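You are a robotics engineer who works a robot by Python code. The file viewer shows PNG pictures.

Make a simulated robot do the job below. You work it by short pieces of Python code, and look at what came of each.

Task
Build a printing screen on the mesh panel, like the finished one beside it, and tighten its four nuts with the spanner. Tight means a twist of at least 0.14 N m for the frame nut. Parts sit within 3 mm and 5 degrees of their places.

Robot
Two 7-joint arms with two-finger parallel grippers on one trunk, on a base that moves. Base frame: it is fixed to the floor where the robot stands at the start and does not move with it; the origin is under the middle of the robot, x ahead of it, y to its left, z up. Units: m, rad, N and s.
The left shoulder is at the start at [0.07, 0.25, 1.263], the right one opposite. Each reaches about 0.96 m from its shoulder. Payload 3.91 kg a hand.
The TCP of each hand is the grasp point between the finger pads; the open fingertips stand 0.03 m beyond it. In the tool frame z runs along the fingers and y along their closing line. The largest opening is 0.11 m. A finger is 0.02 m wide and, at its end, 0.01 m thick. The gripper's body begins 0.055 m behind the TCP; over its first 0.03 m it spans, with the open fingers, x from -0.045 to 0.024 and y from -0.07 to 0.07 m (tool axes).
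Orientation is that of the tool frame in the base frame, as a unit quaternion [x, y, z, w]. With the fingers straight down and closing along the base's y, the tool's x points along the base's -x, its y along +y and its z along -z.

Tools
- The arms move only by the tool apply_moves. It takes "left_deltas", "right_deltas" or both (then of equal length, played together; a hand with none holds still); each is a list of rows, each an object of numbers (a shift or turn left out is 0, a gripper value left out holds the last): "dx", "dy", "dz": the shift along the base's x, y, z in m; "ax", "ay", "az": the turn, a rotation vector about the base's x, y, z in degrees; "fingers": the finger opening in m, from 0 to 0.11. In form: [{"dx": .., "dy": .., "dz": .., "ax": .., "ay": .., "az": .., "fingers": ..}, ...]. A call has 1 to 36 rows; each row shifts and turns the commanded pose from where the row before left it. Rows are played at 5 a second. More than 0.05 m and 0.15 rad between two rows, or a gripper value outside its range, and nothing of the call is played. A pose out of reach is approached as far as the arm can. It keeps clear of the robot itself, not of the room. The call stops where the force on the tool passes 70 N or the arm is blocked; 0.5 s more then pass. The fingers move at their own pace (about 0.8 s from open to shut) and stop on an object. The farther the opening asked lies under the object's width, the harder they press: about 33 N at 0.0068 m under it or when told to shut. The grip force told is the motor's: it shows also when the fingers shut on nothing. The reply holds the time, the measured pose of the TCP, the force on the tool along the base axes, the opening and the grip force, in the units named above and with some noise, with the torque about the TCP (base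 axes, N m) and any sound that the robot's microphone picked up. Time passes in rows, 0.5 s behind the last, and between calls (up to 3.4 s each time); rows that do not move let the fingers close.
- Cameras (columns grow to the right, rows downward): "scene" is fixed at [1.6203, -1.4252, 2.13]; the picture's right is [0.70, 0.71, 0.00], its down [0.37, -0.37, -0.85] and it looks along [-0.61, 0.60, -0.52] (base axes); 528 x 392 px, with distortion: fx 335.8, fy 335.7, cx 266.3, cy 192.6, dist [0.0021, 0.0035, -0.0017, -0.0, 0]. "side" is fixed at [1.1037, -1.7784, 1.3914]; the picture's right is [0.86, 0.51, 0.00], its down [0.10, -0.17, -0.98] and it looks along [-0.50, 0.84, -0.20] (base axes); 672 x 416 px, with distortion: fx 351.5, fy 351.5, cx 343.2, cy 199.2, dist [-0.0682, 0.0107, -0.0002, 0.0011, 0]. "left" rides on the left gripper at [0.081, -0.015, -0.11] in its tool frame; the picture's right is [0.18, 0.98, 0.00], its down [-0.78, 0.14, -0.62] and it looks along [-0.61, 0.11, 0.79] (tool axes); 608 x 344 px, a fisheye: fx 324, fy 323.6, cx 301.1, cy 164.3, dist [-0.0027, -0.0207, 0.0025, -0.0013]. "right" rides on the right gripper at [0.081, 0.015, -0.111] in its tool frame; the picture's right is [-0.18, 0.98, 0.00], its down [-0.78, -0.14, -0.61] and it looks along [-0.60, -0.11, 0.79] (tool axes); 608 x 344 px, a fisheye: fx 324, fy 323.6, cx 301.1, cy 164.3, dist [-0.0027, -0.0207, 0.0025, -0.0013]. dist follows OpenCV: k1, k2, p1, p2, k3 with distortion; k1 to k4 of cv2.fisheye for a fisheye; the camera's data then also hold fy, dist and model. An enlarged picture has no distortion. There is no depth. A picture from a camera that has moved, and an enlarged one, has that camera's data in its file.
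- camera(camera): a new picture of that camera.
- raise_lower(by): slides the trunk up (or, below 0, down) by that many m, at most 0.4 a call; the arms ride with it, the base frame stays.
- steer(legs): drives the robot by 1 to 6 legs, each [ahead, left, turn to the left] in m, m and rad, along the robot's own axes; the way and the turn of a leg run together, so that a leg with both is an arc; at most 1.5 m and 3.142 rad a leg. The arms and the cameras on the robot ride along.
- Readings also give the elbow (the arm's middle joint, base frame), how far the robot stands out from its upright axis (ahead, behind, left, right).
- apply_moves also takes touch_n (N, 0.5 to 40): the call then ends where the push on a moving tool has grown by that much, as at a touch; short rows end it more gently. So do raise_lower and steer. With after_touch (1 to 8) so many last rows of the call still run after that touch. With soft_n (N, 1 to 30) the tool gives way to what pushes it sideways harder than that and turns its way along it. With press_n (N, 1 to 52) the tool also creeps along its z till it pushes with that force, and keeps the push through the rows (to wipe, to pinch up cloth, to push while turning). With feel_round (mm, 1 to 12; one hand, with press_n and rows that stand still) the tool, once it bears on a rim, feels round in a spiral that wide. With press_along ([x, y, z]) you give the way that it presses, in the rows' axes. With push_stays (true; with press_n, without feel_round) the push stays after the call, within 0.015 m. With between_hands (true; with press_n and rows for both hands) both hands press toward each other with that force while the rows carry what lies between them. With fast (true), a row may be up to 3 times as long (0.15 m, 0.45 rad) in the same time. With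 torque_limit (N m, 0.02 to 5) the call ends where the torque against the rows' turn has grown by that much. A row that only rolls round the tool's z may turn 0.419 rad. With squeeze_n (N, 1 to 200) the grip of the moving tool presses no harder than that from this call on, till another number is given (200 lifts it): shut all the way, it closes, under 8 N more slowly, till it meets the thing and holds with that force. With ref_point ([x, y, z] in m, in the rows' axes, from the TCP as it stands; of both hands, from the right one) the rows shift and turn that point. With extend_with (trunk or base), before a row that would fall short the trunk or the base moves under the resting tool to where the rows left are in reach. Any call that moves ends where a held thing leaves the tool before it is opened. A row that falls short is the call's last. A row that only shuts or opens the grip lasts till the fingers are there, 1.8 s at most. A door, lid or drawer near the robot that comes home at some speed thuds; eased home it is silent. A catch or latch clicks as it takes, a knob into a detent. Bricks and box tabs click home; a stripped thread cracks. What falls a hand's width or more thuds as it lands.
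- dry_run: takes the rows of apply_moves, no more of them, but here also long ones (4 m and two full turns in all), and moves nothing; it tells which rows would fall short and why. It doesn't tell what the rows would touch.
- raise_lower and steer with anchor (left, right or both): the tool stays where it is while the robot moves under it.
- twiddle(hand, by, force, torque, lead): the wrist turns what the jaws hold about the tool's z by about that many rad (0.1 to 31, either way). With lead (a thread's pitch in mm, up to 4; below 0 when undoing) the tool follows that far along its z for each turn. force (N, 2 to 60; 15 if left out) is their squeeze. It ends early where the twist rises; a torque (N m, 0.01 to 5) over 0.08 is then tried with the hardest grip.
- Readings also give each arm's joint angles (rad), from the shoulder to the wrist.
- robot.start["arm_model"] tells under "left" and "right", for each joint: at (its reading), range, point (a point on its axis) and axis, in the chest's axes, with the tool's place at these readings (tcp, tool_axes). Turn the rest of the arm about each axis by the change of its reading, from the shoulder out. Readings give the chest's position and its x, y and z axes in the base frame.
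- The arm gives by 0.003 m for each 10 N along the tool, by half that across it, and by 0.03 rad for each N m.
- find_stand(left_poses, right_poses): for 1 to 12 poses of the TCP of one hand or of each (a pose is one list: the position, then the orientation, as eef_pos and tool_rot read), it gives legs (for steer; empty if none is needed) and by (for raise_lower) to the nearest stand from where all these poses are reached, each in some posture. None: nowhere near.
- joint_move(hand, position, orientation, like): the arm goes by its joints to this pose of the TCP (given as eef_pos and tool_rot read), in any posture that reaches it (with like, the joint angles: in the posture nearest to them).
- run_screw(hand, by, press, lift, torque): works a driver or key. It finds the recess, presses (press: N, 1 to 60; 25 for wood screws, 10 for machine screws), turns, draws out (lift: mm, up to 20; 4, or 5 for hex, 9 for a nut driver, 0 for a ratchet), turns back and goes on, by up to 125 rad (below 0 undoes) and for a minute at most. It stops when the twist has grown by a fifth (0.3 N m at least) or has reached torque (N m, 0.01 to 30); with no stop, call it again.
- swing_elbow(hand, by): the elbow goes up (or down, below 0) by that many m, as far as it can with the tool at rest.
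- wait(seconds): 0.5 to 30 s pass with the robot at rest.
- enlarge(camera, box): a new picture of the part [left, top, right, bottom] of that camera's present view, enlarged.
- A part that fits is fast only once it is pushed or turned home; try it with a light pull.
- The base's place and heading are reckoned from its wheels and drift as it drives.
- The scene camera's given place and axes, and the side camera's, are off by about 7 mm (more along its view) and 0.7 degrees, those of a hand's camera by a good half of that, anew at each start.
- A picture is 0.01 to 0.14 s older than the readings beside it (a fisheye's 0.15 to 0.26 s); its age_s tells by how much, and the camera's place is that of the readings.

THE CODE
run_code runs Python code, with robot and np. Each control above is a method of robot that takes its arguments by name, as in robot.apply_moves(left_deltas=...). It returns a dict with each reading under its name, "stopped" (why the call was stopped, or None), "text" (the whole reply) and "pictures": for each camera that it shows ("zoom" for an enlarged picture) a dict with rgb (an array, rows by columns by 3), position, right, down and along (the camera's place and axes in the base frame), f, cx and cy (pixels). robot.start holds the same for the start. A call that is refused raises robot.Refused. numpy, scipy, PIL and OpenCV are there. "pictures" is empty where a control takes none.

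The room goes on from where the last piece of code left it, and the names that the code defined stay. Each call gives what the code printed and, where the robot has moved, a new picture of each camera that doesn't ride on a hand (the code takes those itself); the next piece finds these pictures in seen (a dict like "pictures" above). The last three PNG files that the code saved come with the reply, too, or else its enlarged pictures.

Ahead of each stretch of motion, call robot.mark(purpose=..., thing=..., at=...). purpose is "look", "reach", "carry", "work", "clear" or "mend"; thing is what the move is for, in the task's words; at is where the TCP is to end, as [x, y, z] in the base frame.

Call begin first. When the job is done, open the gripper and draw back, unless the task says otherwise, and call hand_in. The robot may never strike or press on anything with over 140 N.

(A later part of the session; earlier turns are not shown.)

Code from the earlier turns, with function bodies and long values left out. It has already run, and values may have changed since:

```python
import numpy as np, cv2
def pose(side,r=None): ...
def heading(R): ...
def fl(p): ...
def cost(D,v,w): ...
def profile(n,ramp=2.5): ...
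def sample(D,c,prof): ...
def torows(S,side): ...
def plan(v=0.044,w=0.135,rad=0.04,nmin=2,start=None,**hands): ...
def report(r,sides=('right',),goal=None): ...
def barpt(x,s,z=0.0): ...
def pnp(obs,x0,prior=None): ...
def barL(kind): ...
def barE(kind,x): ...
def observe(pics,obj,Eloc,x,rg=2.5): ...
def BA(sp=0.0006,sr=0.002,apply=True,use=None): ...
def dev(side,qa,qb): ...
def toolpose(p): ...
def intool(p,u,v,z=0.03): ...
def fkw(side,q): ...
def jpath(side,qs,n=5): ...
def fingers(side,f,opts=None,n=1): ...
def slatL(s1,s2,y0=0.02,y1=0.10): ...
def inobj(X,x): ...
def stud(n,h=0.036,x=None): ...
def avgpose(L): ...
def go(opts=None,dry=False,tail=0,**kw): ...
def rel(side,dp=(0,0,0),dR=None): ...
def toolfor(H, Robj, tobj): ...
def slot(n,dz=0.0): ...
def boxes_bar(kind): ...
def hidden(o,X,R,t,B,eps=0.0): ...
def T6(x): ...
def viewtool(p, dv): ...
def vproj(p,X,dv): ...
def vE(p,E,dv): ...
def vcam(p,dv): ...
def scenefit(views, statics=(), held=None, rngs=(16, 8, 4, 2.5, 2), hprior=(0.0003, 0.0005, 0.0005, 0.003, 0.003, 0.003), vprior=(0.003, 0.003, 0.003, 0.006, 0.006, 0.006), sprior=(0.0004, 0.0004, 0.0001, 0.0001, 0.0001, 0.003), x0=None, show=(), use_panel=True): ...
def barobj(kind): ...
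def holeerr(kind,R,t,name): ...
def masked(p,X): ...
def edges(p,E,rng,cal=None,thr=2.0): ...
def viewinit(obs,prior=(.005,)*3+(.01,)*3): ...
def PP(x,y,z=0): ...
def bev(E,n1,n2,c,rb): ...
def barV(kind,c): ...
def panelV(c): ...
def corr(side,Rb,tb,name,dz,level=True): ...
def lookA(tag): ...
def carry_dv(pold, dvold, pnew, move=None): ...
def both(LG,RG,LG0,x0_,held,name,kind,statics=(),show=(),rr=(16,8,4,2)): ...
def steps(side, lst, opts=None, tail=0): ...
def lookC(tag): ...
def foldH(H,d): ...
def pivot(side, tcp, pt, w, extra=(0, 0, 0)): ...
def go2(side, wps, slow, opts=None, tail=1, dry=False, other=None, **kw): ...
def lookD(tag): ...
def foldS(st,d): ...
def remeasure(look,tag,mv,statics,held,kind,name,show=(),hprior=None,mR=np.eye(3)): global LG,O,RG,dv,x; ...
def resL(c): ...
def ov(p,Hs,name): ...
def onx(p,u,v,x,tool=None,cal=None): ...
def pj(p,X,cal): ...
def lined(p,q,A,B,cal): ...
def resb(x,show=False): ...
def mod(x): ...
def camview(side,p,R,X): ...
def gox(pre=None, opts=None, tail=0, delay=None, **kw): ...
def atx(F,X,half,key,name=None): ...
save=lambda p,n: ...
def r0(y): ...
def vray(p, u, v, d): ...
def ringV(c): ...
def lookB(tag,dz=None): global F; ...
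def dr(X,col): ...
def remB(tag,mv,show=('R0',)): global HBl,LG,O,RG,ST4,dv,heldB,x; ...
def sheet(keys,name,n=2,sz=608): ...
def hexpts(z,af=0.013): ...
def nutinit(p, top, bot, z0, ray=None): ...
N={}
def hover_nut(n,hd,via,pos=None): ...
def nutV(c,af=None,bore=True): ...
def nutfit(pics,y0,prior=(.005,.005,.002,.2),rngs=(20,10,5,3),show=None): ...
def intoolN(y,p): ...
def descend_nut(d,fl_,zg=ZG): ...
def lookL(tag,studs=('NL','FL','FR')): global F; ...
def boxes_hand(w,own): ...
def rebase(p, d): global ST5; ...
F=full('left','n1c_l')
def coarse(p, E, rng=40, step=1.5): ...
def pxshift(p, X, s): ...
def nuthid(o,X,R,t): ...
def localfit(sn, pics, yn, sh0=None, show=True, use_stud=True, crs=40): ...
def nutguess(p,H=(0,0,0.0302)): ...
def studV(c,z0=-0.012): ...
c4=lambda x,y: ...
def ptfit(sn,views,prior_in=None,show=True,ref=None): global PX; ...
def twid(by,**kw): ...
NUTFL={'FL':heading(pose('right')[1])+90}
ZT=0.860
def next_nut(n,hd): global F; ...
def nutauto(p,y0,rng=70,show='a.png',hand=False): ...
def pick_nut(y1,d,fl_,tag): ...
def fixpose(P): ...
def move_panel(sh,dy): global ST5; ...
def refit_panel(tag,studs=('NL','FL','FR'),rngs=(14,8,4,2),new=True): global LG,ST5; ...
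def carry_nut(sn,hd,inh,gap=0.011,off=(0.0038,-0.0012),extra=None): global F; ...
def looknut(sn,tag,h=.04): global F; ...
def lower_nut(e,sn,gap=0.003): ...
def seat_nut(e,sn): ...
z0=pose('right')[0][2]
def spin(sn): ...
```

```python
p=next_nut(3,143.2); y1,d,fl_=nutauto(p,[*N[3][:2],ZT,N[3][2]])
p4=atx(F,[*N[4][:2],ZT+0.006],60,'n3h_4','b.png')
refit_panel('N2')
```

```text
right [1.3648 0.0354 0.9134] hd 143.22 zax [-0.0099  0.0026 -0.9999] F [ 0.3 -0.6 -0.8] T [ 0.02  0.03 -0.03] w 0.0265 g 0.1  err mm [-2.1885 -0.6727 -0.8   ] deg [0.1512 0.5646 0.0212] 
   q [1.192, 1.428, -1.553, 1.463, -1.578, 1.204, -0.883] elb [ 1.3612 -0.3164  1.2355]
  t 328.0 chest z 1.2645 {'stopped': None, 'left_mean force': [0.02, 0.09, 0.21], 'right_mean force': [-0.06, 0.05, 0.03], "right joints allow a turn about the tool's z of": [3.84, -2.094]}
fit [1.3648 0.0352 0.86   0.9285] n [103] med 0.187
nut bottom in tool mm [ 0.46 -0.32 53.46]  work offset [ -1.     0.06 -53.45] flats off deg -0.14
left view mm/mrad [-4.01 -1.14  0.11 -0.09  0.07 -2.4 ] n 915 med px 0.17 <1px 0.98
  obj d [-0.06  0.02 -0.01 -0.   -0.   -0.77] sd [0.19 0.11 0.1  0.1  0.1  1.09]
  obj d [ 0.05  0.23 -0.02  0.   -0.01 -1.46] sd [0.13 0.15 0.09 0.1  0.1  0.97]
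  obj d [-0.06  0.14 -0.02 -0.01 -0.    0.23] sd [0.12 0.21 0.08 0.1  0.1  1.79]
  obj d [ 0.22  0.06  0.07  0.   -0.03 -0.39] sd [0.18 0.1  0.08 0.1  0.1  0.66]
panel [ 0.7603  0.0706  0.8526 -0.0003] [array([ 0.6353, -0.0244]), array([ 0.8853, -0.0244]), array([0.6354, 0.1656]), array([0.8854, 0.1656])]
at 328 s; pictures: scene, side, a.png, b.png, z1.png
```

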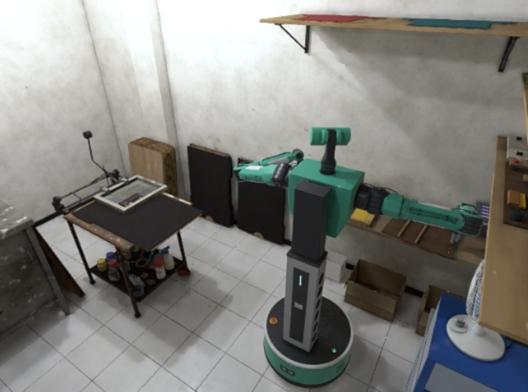

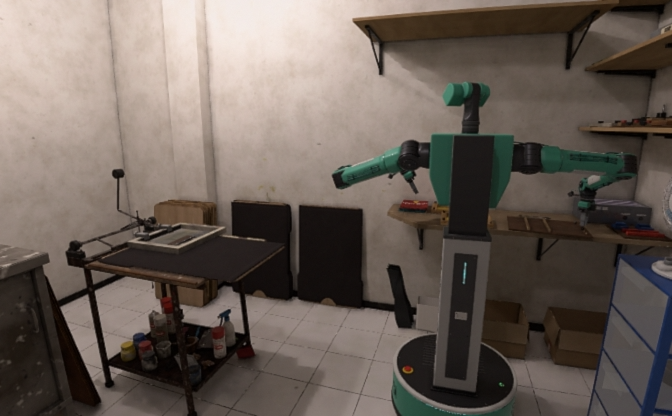

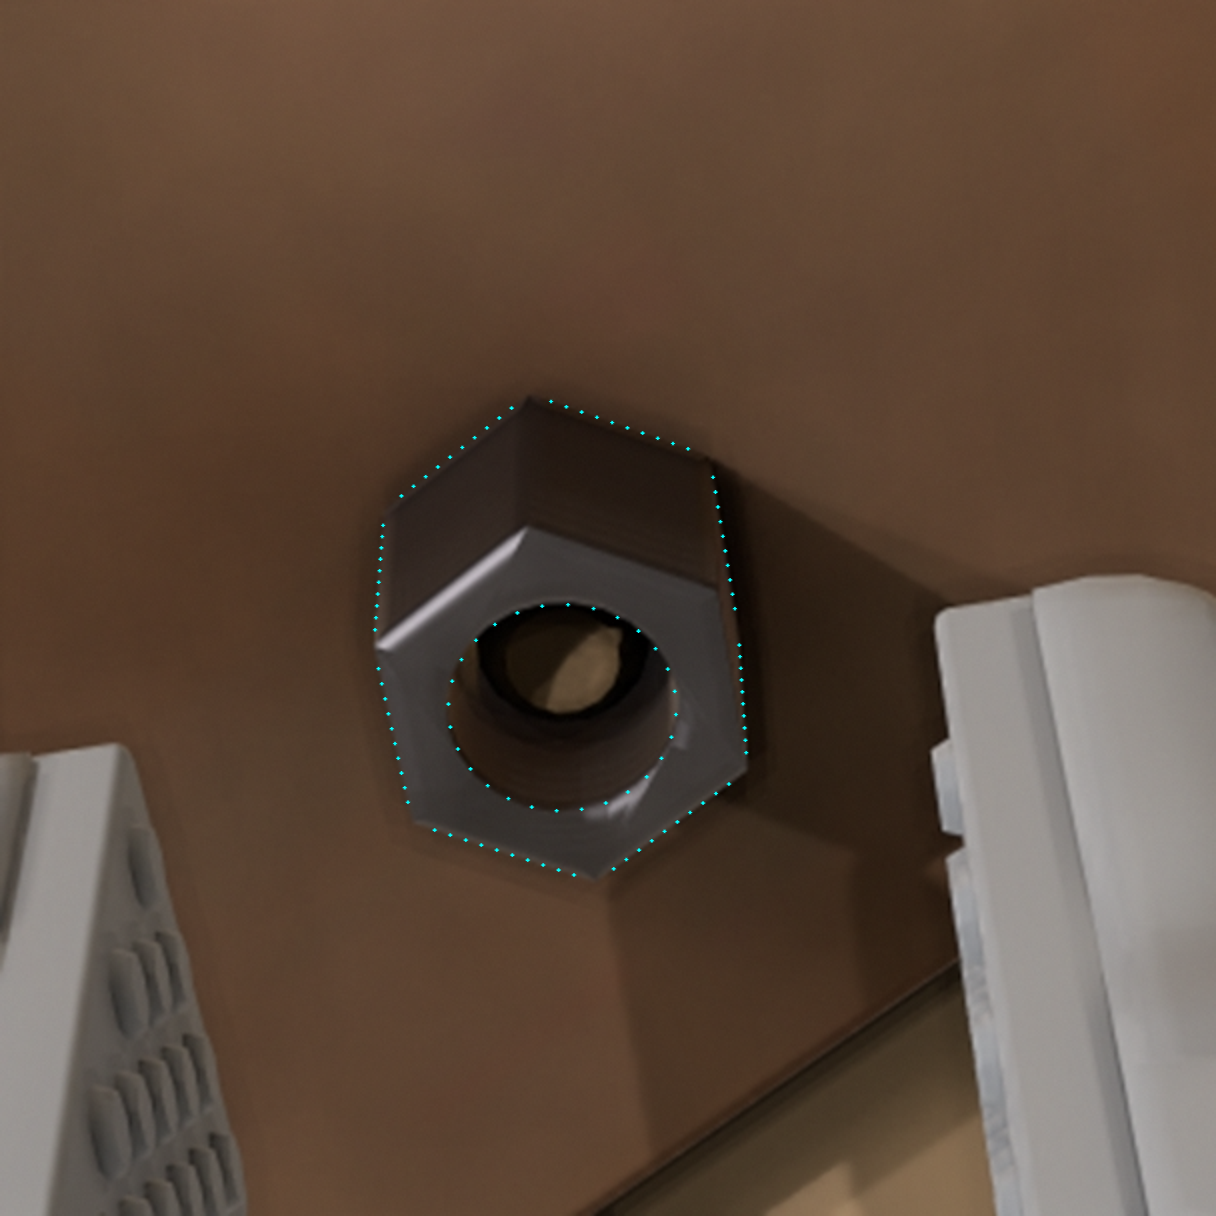

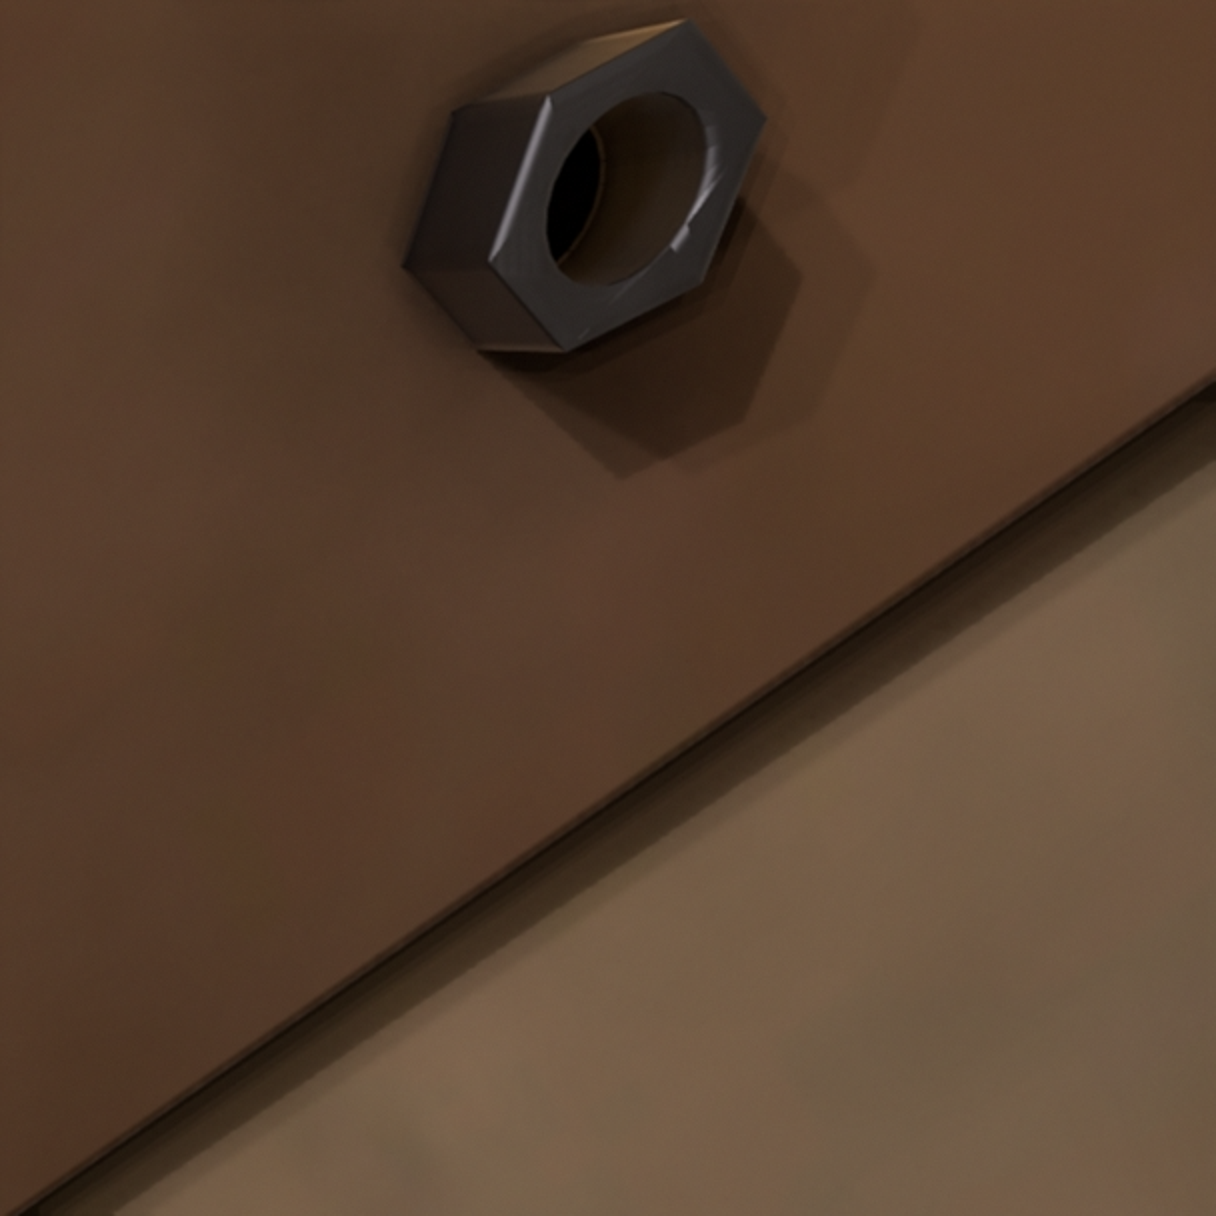

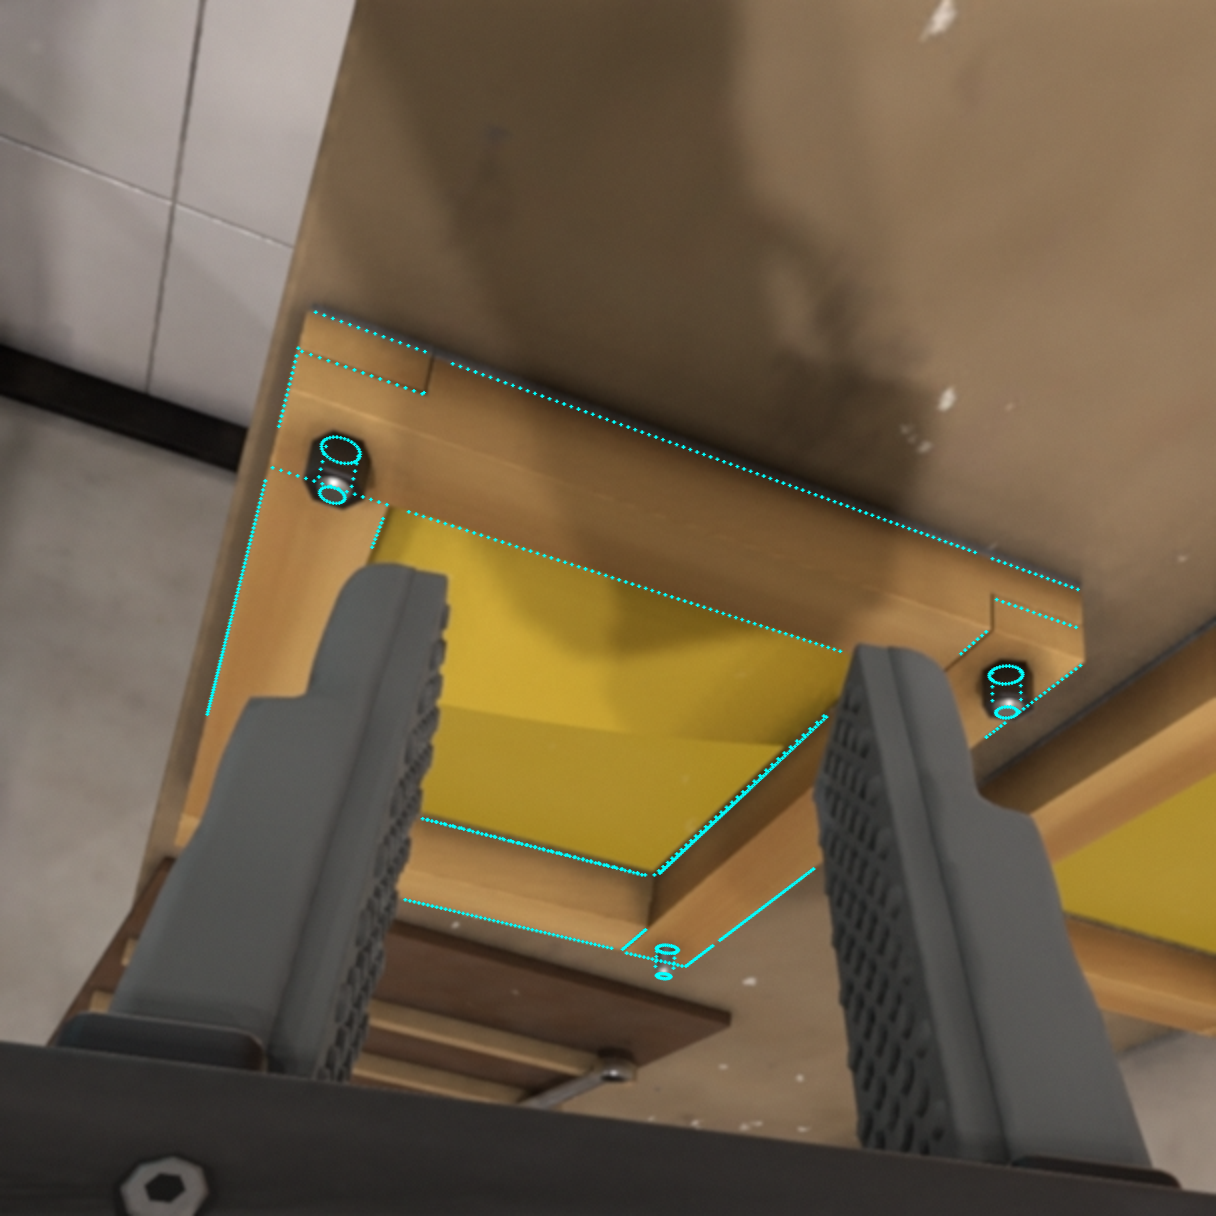

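```python
y4=nutinit(p4,[(q[0]/2,q[1]/2) for q in [(488,262),(549,94),(686,20),(767,118),(703,281),(565,352)]],{0:(201.5,133),1:(227,55.5),5:(239,175)},0.860)
N[4]=np.array([N[3][0]+y4[0]-y1[0],N[3][1]+y4[1]-y1[1],y4[2]]); print(N[4],np.degrees(N[4][2])%60)
inh=pick_nut(y1,d+[-0.0005,0,0],fl_,'n3g')
```

```text
u,v [1.3652 0.1519] flat normal deg 39.1 AF 12.98 H 11.39 rms 0.73
[ 1.3659  0.1543 -2.4598] 39.06503053108324
right [1.3655 0.0368 0.8918] hd 143.22 zax [-0.0099  0.0026 -0.9999] F [-0.1 -0.2 -0.4] T [ 0.02  0.   -0.03] w 0.0265 g 0.1  err mm [0.0056 0.6264 0.8509] deg [0.1518 0.5644 0.1579] 
   q [1.157, 1.405, -1.566, 1.436, -1.576, 1.157, -0.885] elb [ 1.363  -0.3074  1.2313]
  t 329.6 chest z 1.2645 {'stopped': None, 'left_mean force': [-0.12, -0.04, -0.22], 'right_mean force': [0.03, -0.21, -0.02], "right joints allow a turn about the tool's z of": [3.84, -2.094]}
fit [1.3643 0.0354 0.8595 0.9259] n [104] med 0.22
nut bottom in tool mm [ 0.03 -0.08 30.81]  work offset [ -0.35  -0.01 -30.81] flats off deg -0.23
right [1.3652 0.0373 0.8914] hd 143.22 zax [-0.0107  0.0008 -0.9999] F [-0.2  0.2 -0.2] T [-0.01 -0.01 -0.03] w 0.0121 g 32.5  
   q [1.157, 1.403, -1.566, 1.435, -1.576, 1.159, -0.885] elb [ 1.3625 -0.3071  1.2339]
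  t 330.6 chest z 1.2645 {'stopped': None, 'left_mean force': [-0.26, -0.01, -0.27], 'right_mean force': [0.06, 0.14, -0.14], "right joints allow a turn about the tool's z of": [3.84, -2.094]}
at 331 s; pictures: scene, side, a.png
```

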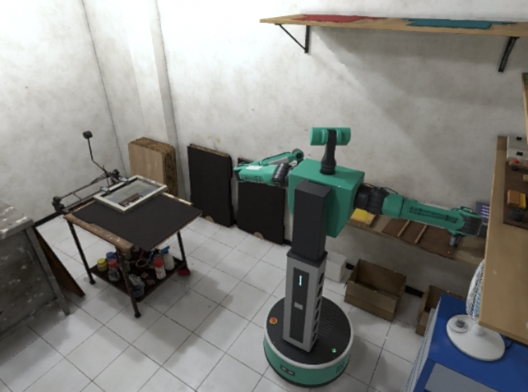

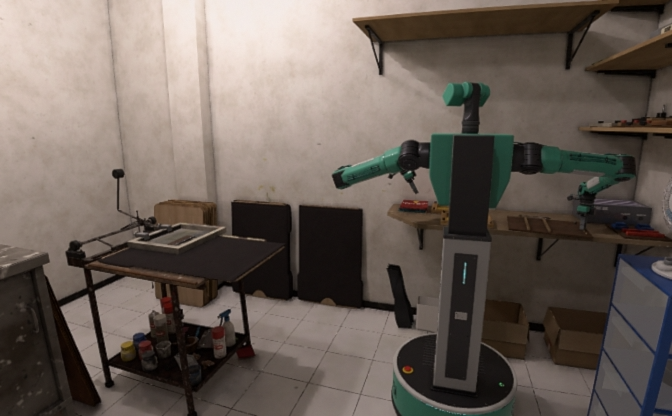

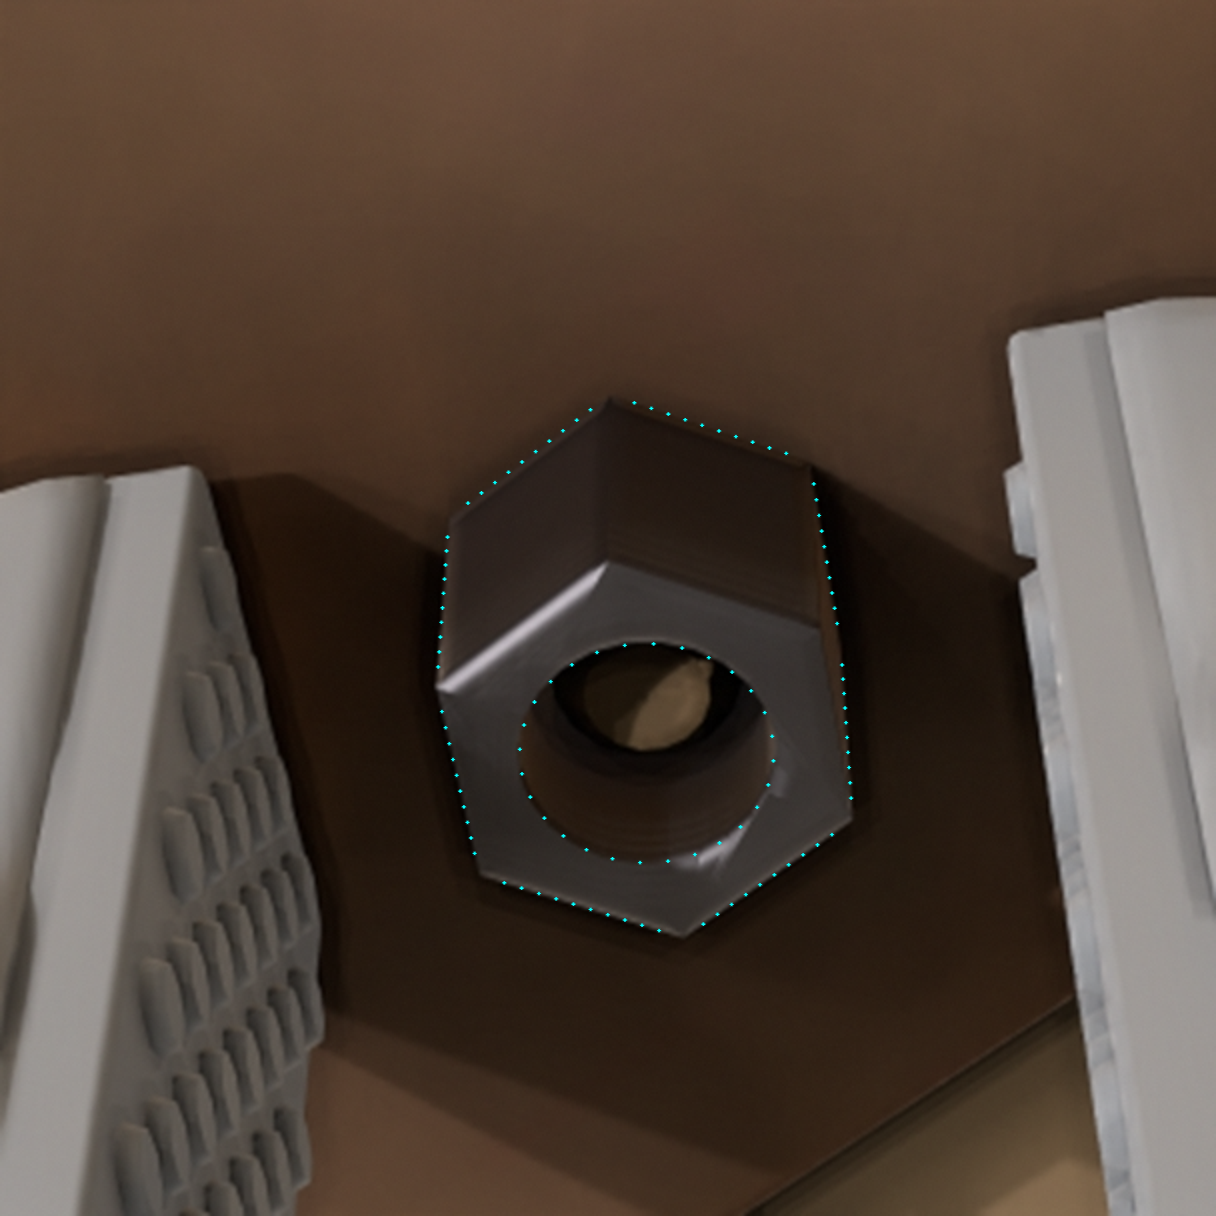

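```python
a,b=carry_nut('FR',195,inh,gap=0.012,off=(0.0032,-0.0012))
```

```text
right [0.89   0.1637 0.9332] hd -165.06 zax [-0.006  0.    -1.   ] F [ 0.6 -0.3  0.2] T [-0.03 -0.    0.03] w 0.0121 g 32.9  err mm [ 1.3971 -0.717   0.8095] deg [ 0.0024  0.3438 -0.0585] 
   q [1.328, 0.618, -1.58, 1.569, -1.768, 1.414, -0.852] elb [ 1.1829 -0.0614  1.1855]
  t 335.7 chest z 1.2636 {'stopped': None, 'left_mean force': [0.18, 0.09, -0.15], 'right_mean force': [0.15, 0.0, -0.07], "right joints allow a turn about the tool's z of": [3.84, -2.094]}
at 336 s; pictures: scene, side, b.png, c.png
```

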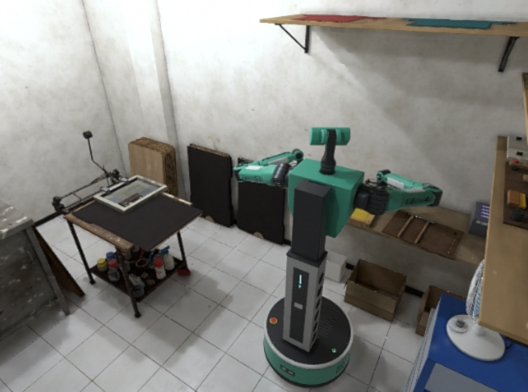

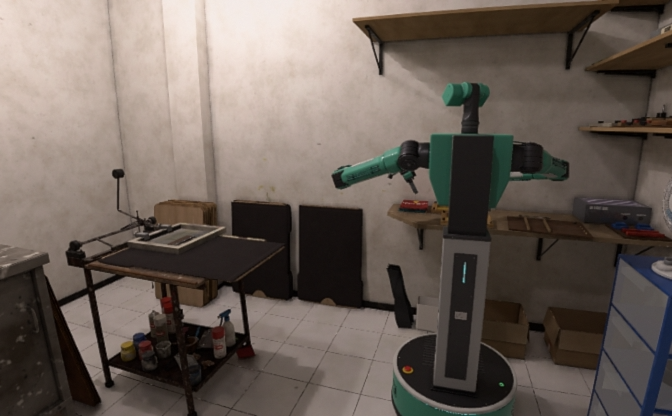

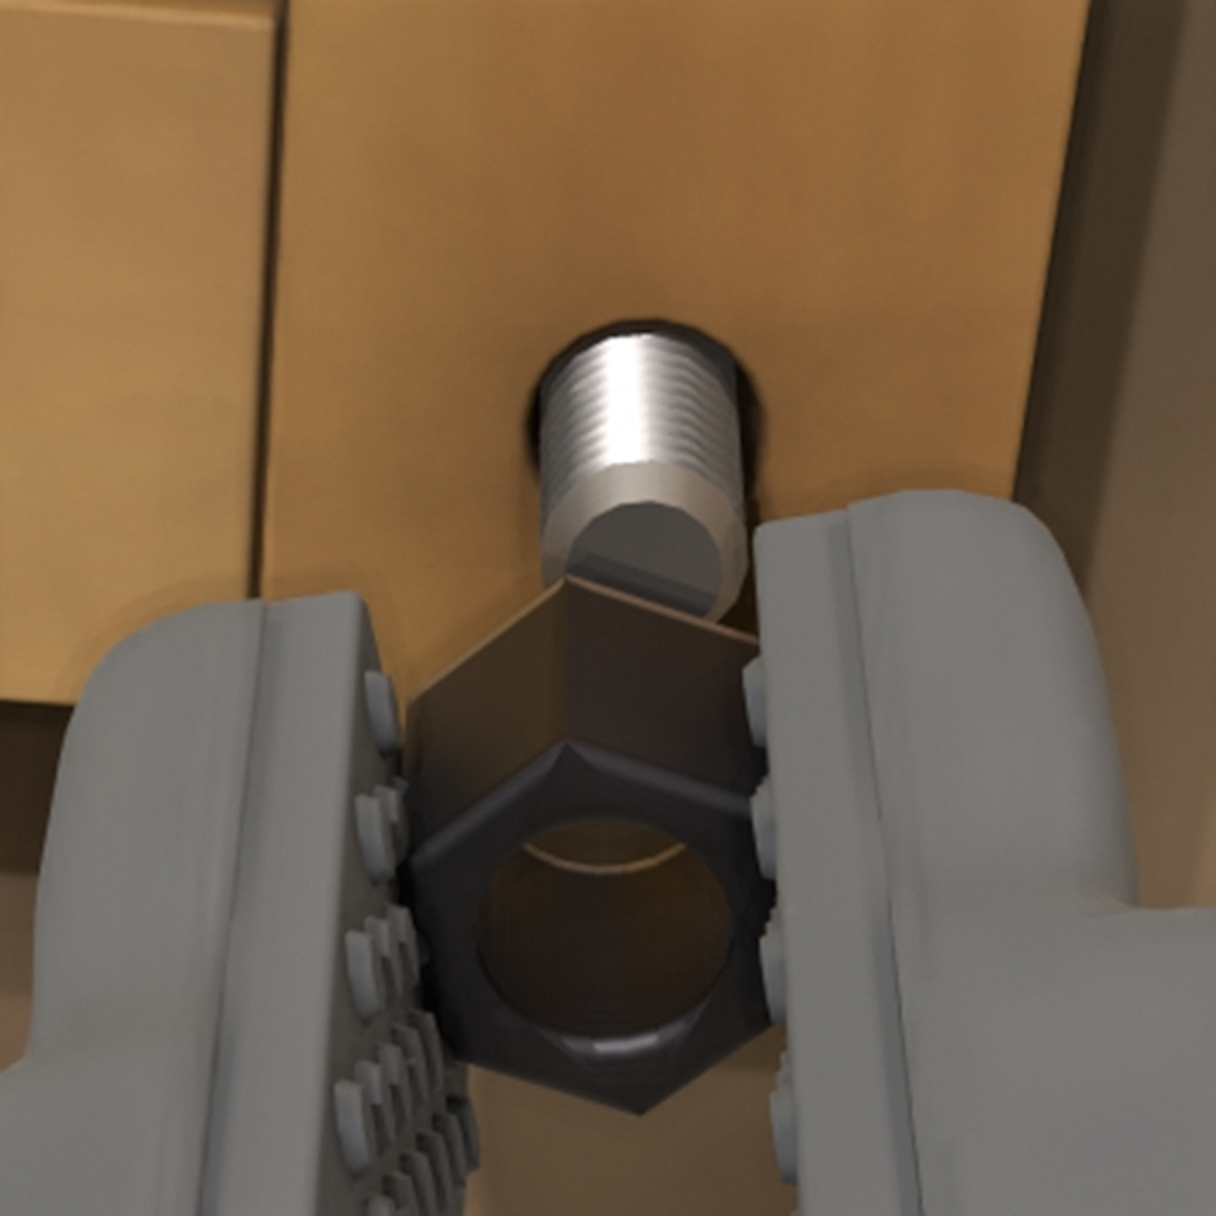

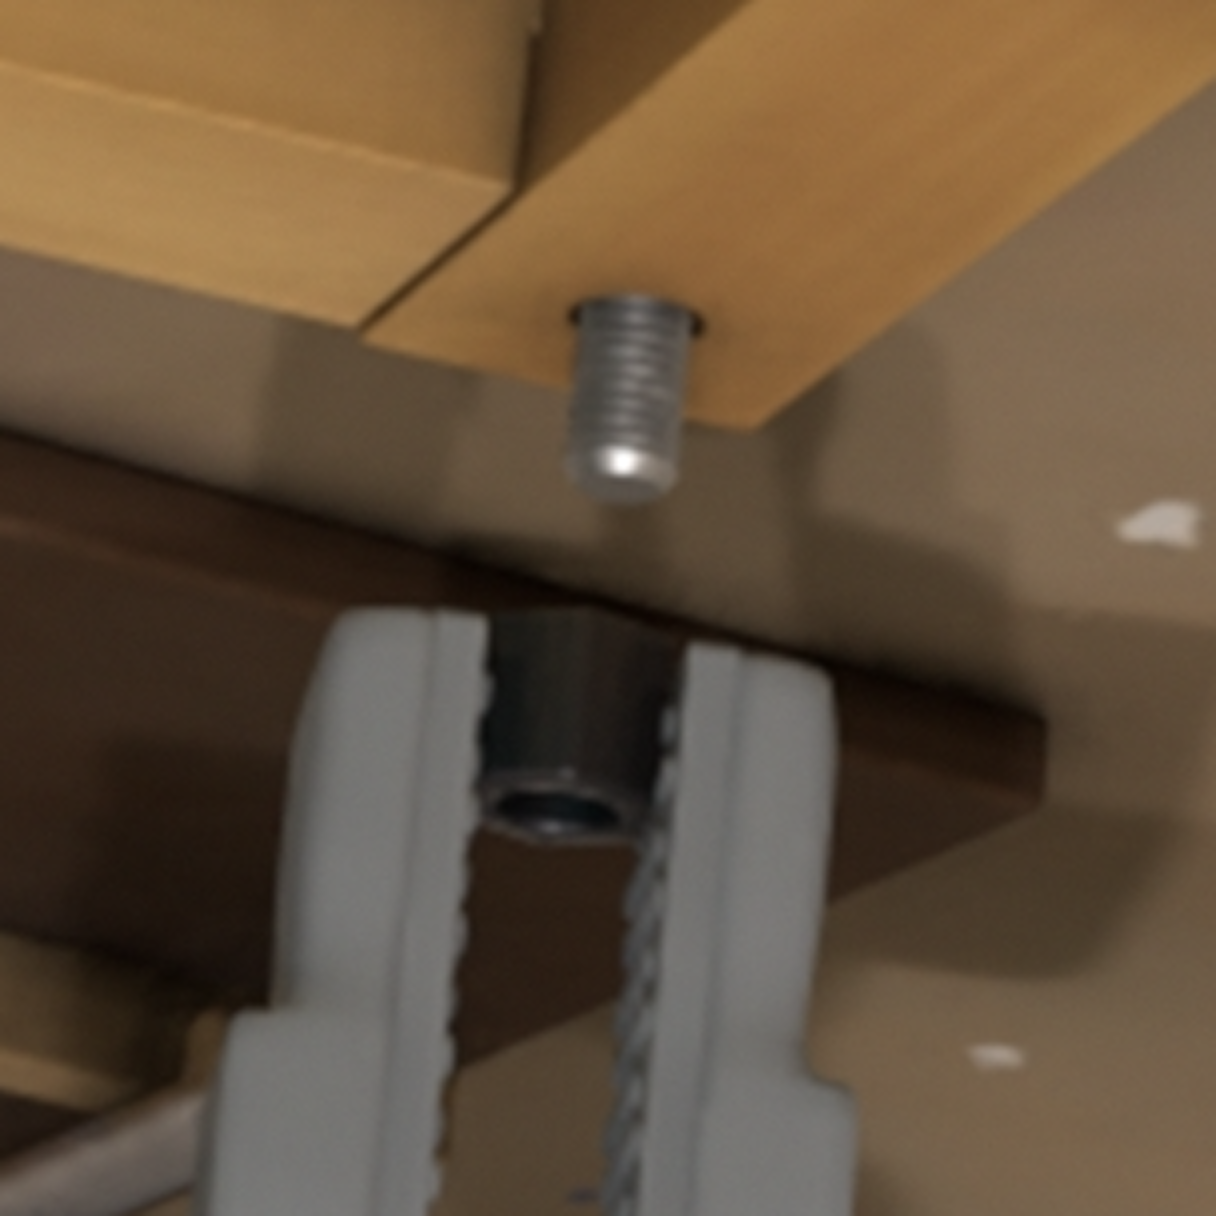

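```python
V=[(a,dict(top=(645,571),topn=(645,502),chn=(644,461),r1=(646,319),r2=(274,18),bn=(566,576),tn=(568,742),tf=(640,1115),bore=(605,928.5))),(b,dict(top=c4(621,491),r1=c4(753,431),r2=c4(361,336),r3=c4(513,187),bn=c4(583,606),tn=c4(567,774),bore=c4(557,808),tf=c4(549,843)))]
e=ptfit('FR',V,prior_in=np.array([inh[0],0,inh[2]]),show=False); REF=PX
a,b=lower_nut(e,'FR')
```

```text
nut bottom from stud top mm [ 2.16 -1.53 10.61] sd [0.21 0.06 0.39] in hand [-0.86 -0.22 30.93] shifts [ 2.3 -0.4  2.2  0.5  0.   0.1] max res 2.2
right [0.8858 0.1658 0.9251] hd -165.06 zax [-0.006  0.    -1.   ] F [ 0.  -0.2 -0.3] T [ 0.    0.   -0.05] w 0.0121 g 32.5  err mm [-0.6256 -0.1335  0.3207] deg [ 0.0024  0.3438 -0.0585] 
   q [1.318, 0.606, -1.583, 1.552, -1.775, 1.403, -0.855] elb [ 1.1801 -0.0574  1.1806]
  t 337.1 chest z 1.2636 {'stopped': None, 'left_mean force': [-0.1, 0.46, -0.46], 'right_mean force': [-0.35, -0.14, -0.16], "right joints allow a turn about the tool's z of": [4.189, -2.094]}
at 337 s; pictures: scene, side, b.png, c.png
```

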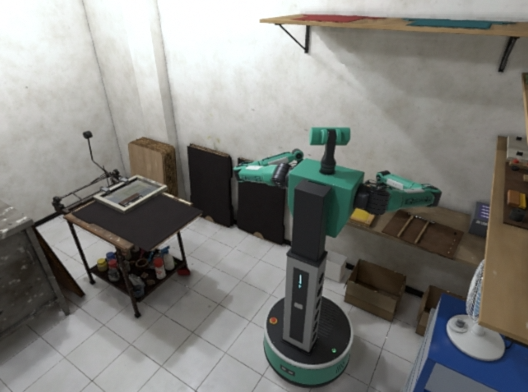

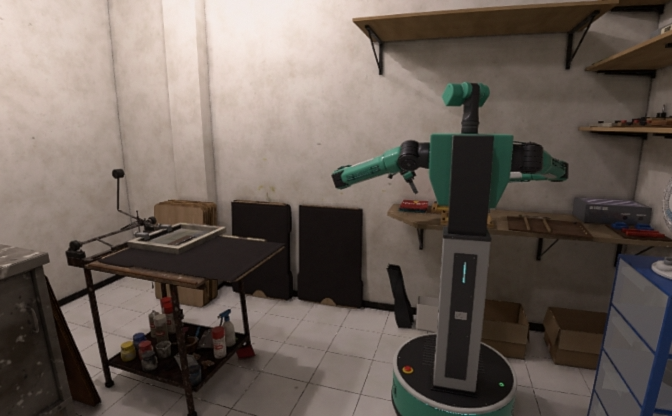

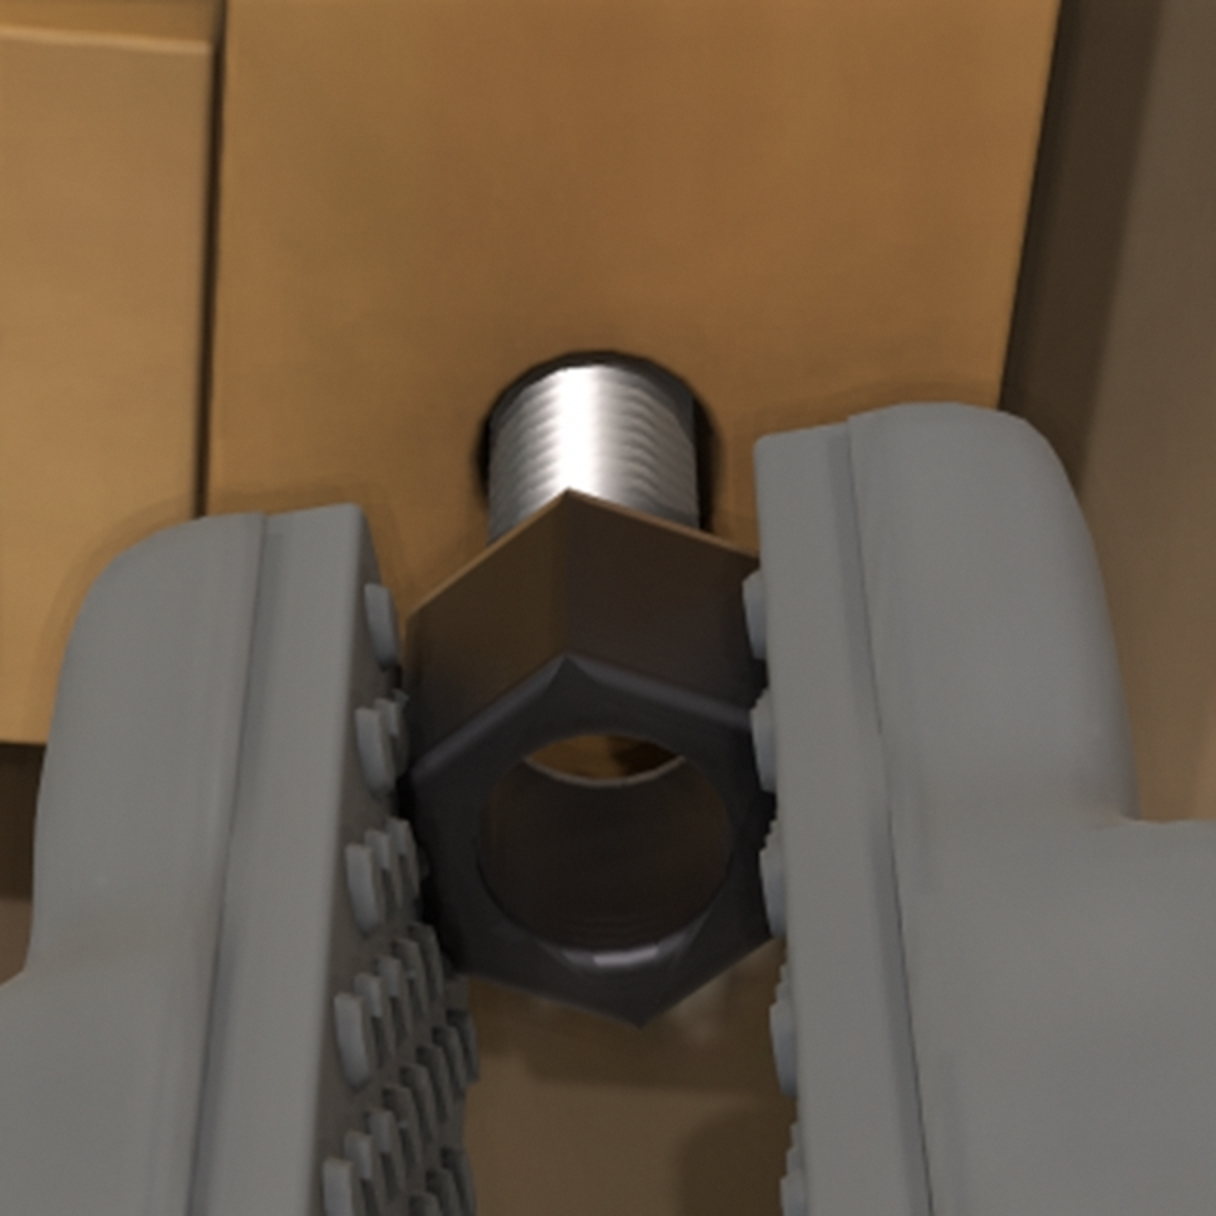

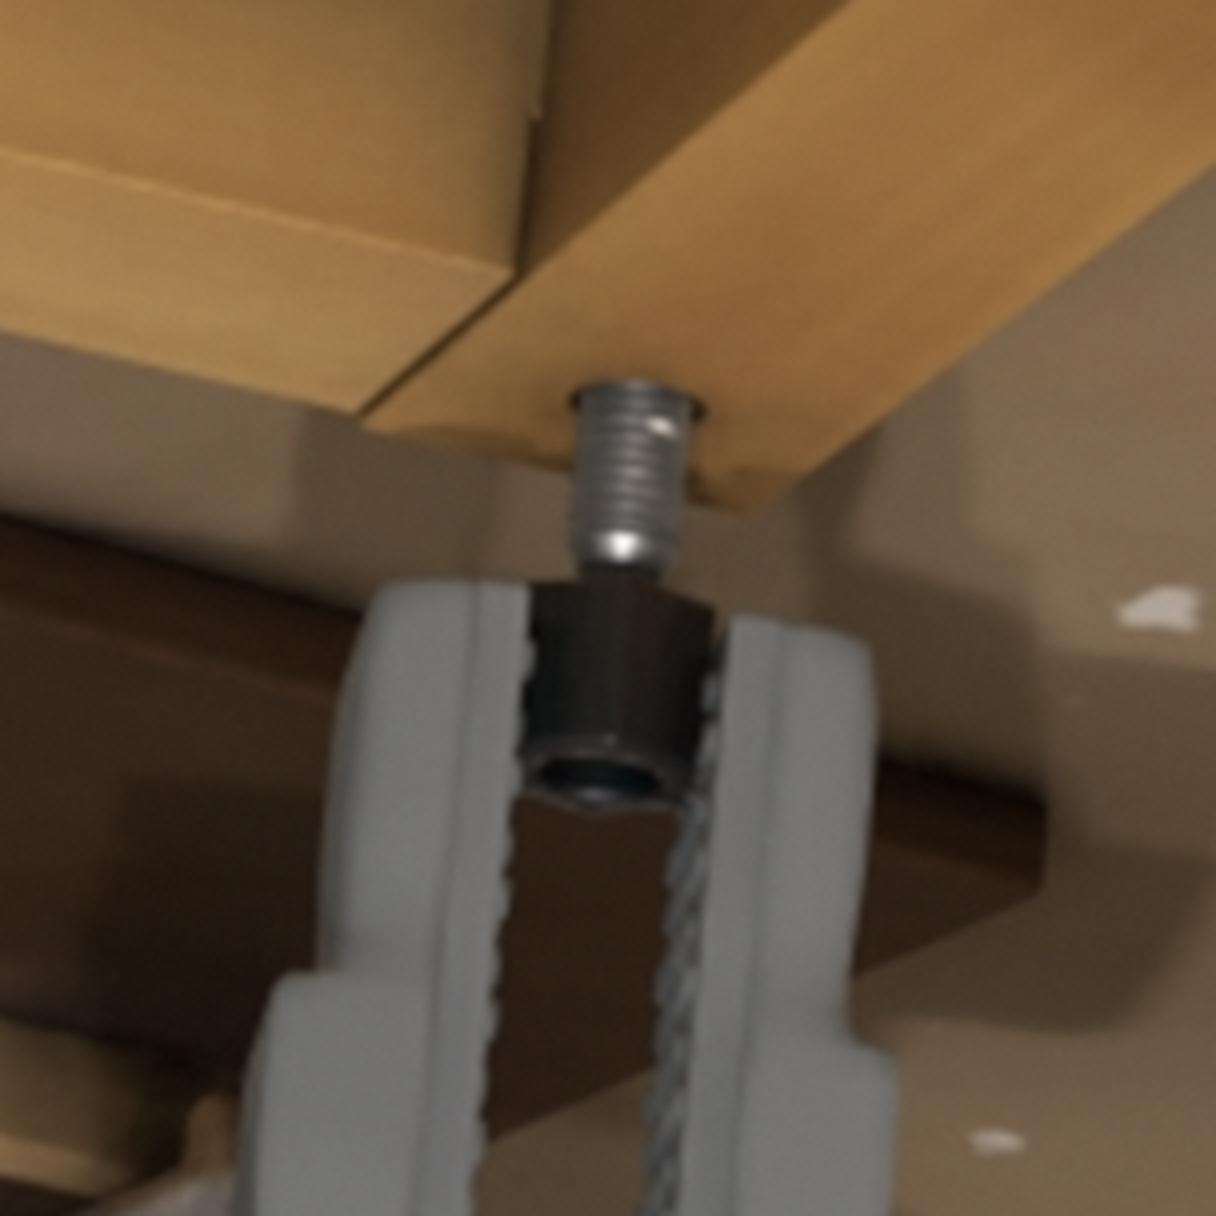

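```python
def seat_nut(e,sn):
    g=e[2]-0.0005; z0=pose('right')[0][2]
    lst=[(-e[0]*0.55,-e[1]*0.55,-g*0.4),(-e[0]*0.35,-e[1]*0.35,-g*0.35),(-e[0]*0.1,-e[1]*0.1,-g*0.25),(0,0,-0.001),(0,0,-0.001),(0,0,-0.0015),(0,0,-0.002)]+[(0,0,-0.001)]*7
    r=steps('right',lst,opts=dict(touch_n=5.5),tail=1); print('went down mm',round((z0-pose('right')[0][2])*1e3,1),'expected',round(e[2]*1e3+8.2,1))
    return looknut(sn,sn+'e')
V=[(a,dict(r1=(599,349),r2=(213,45),bn=(566,488),tn=(568,654),tf=(640,1027),bore=(605,840.5))),(b,dict(r1=c4(753,517),r2=c4(361,421),r3=c4(513,273),bn=c4(626,574),tn=c4(610,740),bore=c4(600,775),tf=c4(592,811)))]
e=ptfit('FR',V,prior_in=np.array([inh[0],0,inh[2]]),ref=REF,show=False)
if np.hypot(e[0],e[1])<0.0013 and e[2]>0.001: a,b=seat_nut(e,'FR')
```

```text
nut bottom from stud top mm [0.96 0.27 2.18] sd [0.16 0.06 0.28] in hand [-0.92 -0.22 31.07] shifts [ 0.4 -0.2  1.1  0.9  0.2 -0.1] max res 2.1
right [0.8861 0.1658 0.9132] hd -165.06 zax [-0.006  0.    -1.   ] F [1.1 0.6 0.8] T [ 0.02 -0.01  0.  ] w 0.0121 g 32.8  err mm [0.651  0.1526 2.5984] deg [ 0.0024  0.3438 -0.0585] 
   q [1.304, 0.599, -1.588, 1.539, -1.785, 1.389, -0.859] elb [ 1.1762 -0.0592  1.1726]
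  t 340.7 chest z 1.2636 {'stopped': "stopped in row 15 (right hand): the force on the tool changed by as much as was asked; the commanded pose now lies on the row's line, as far along as the tool got", "right joints allow a turn about the tool's z of": [4.189, -2.094], 'stopped in row 15 (right hand)': "the force on the tool changed by as much as was asked; the commanded pose now lies on the row's line, as far along as the tool got"}
went down mm 11.9 expected 10.4
at 341 s; pictures: scene, side, b.png, c.png
```

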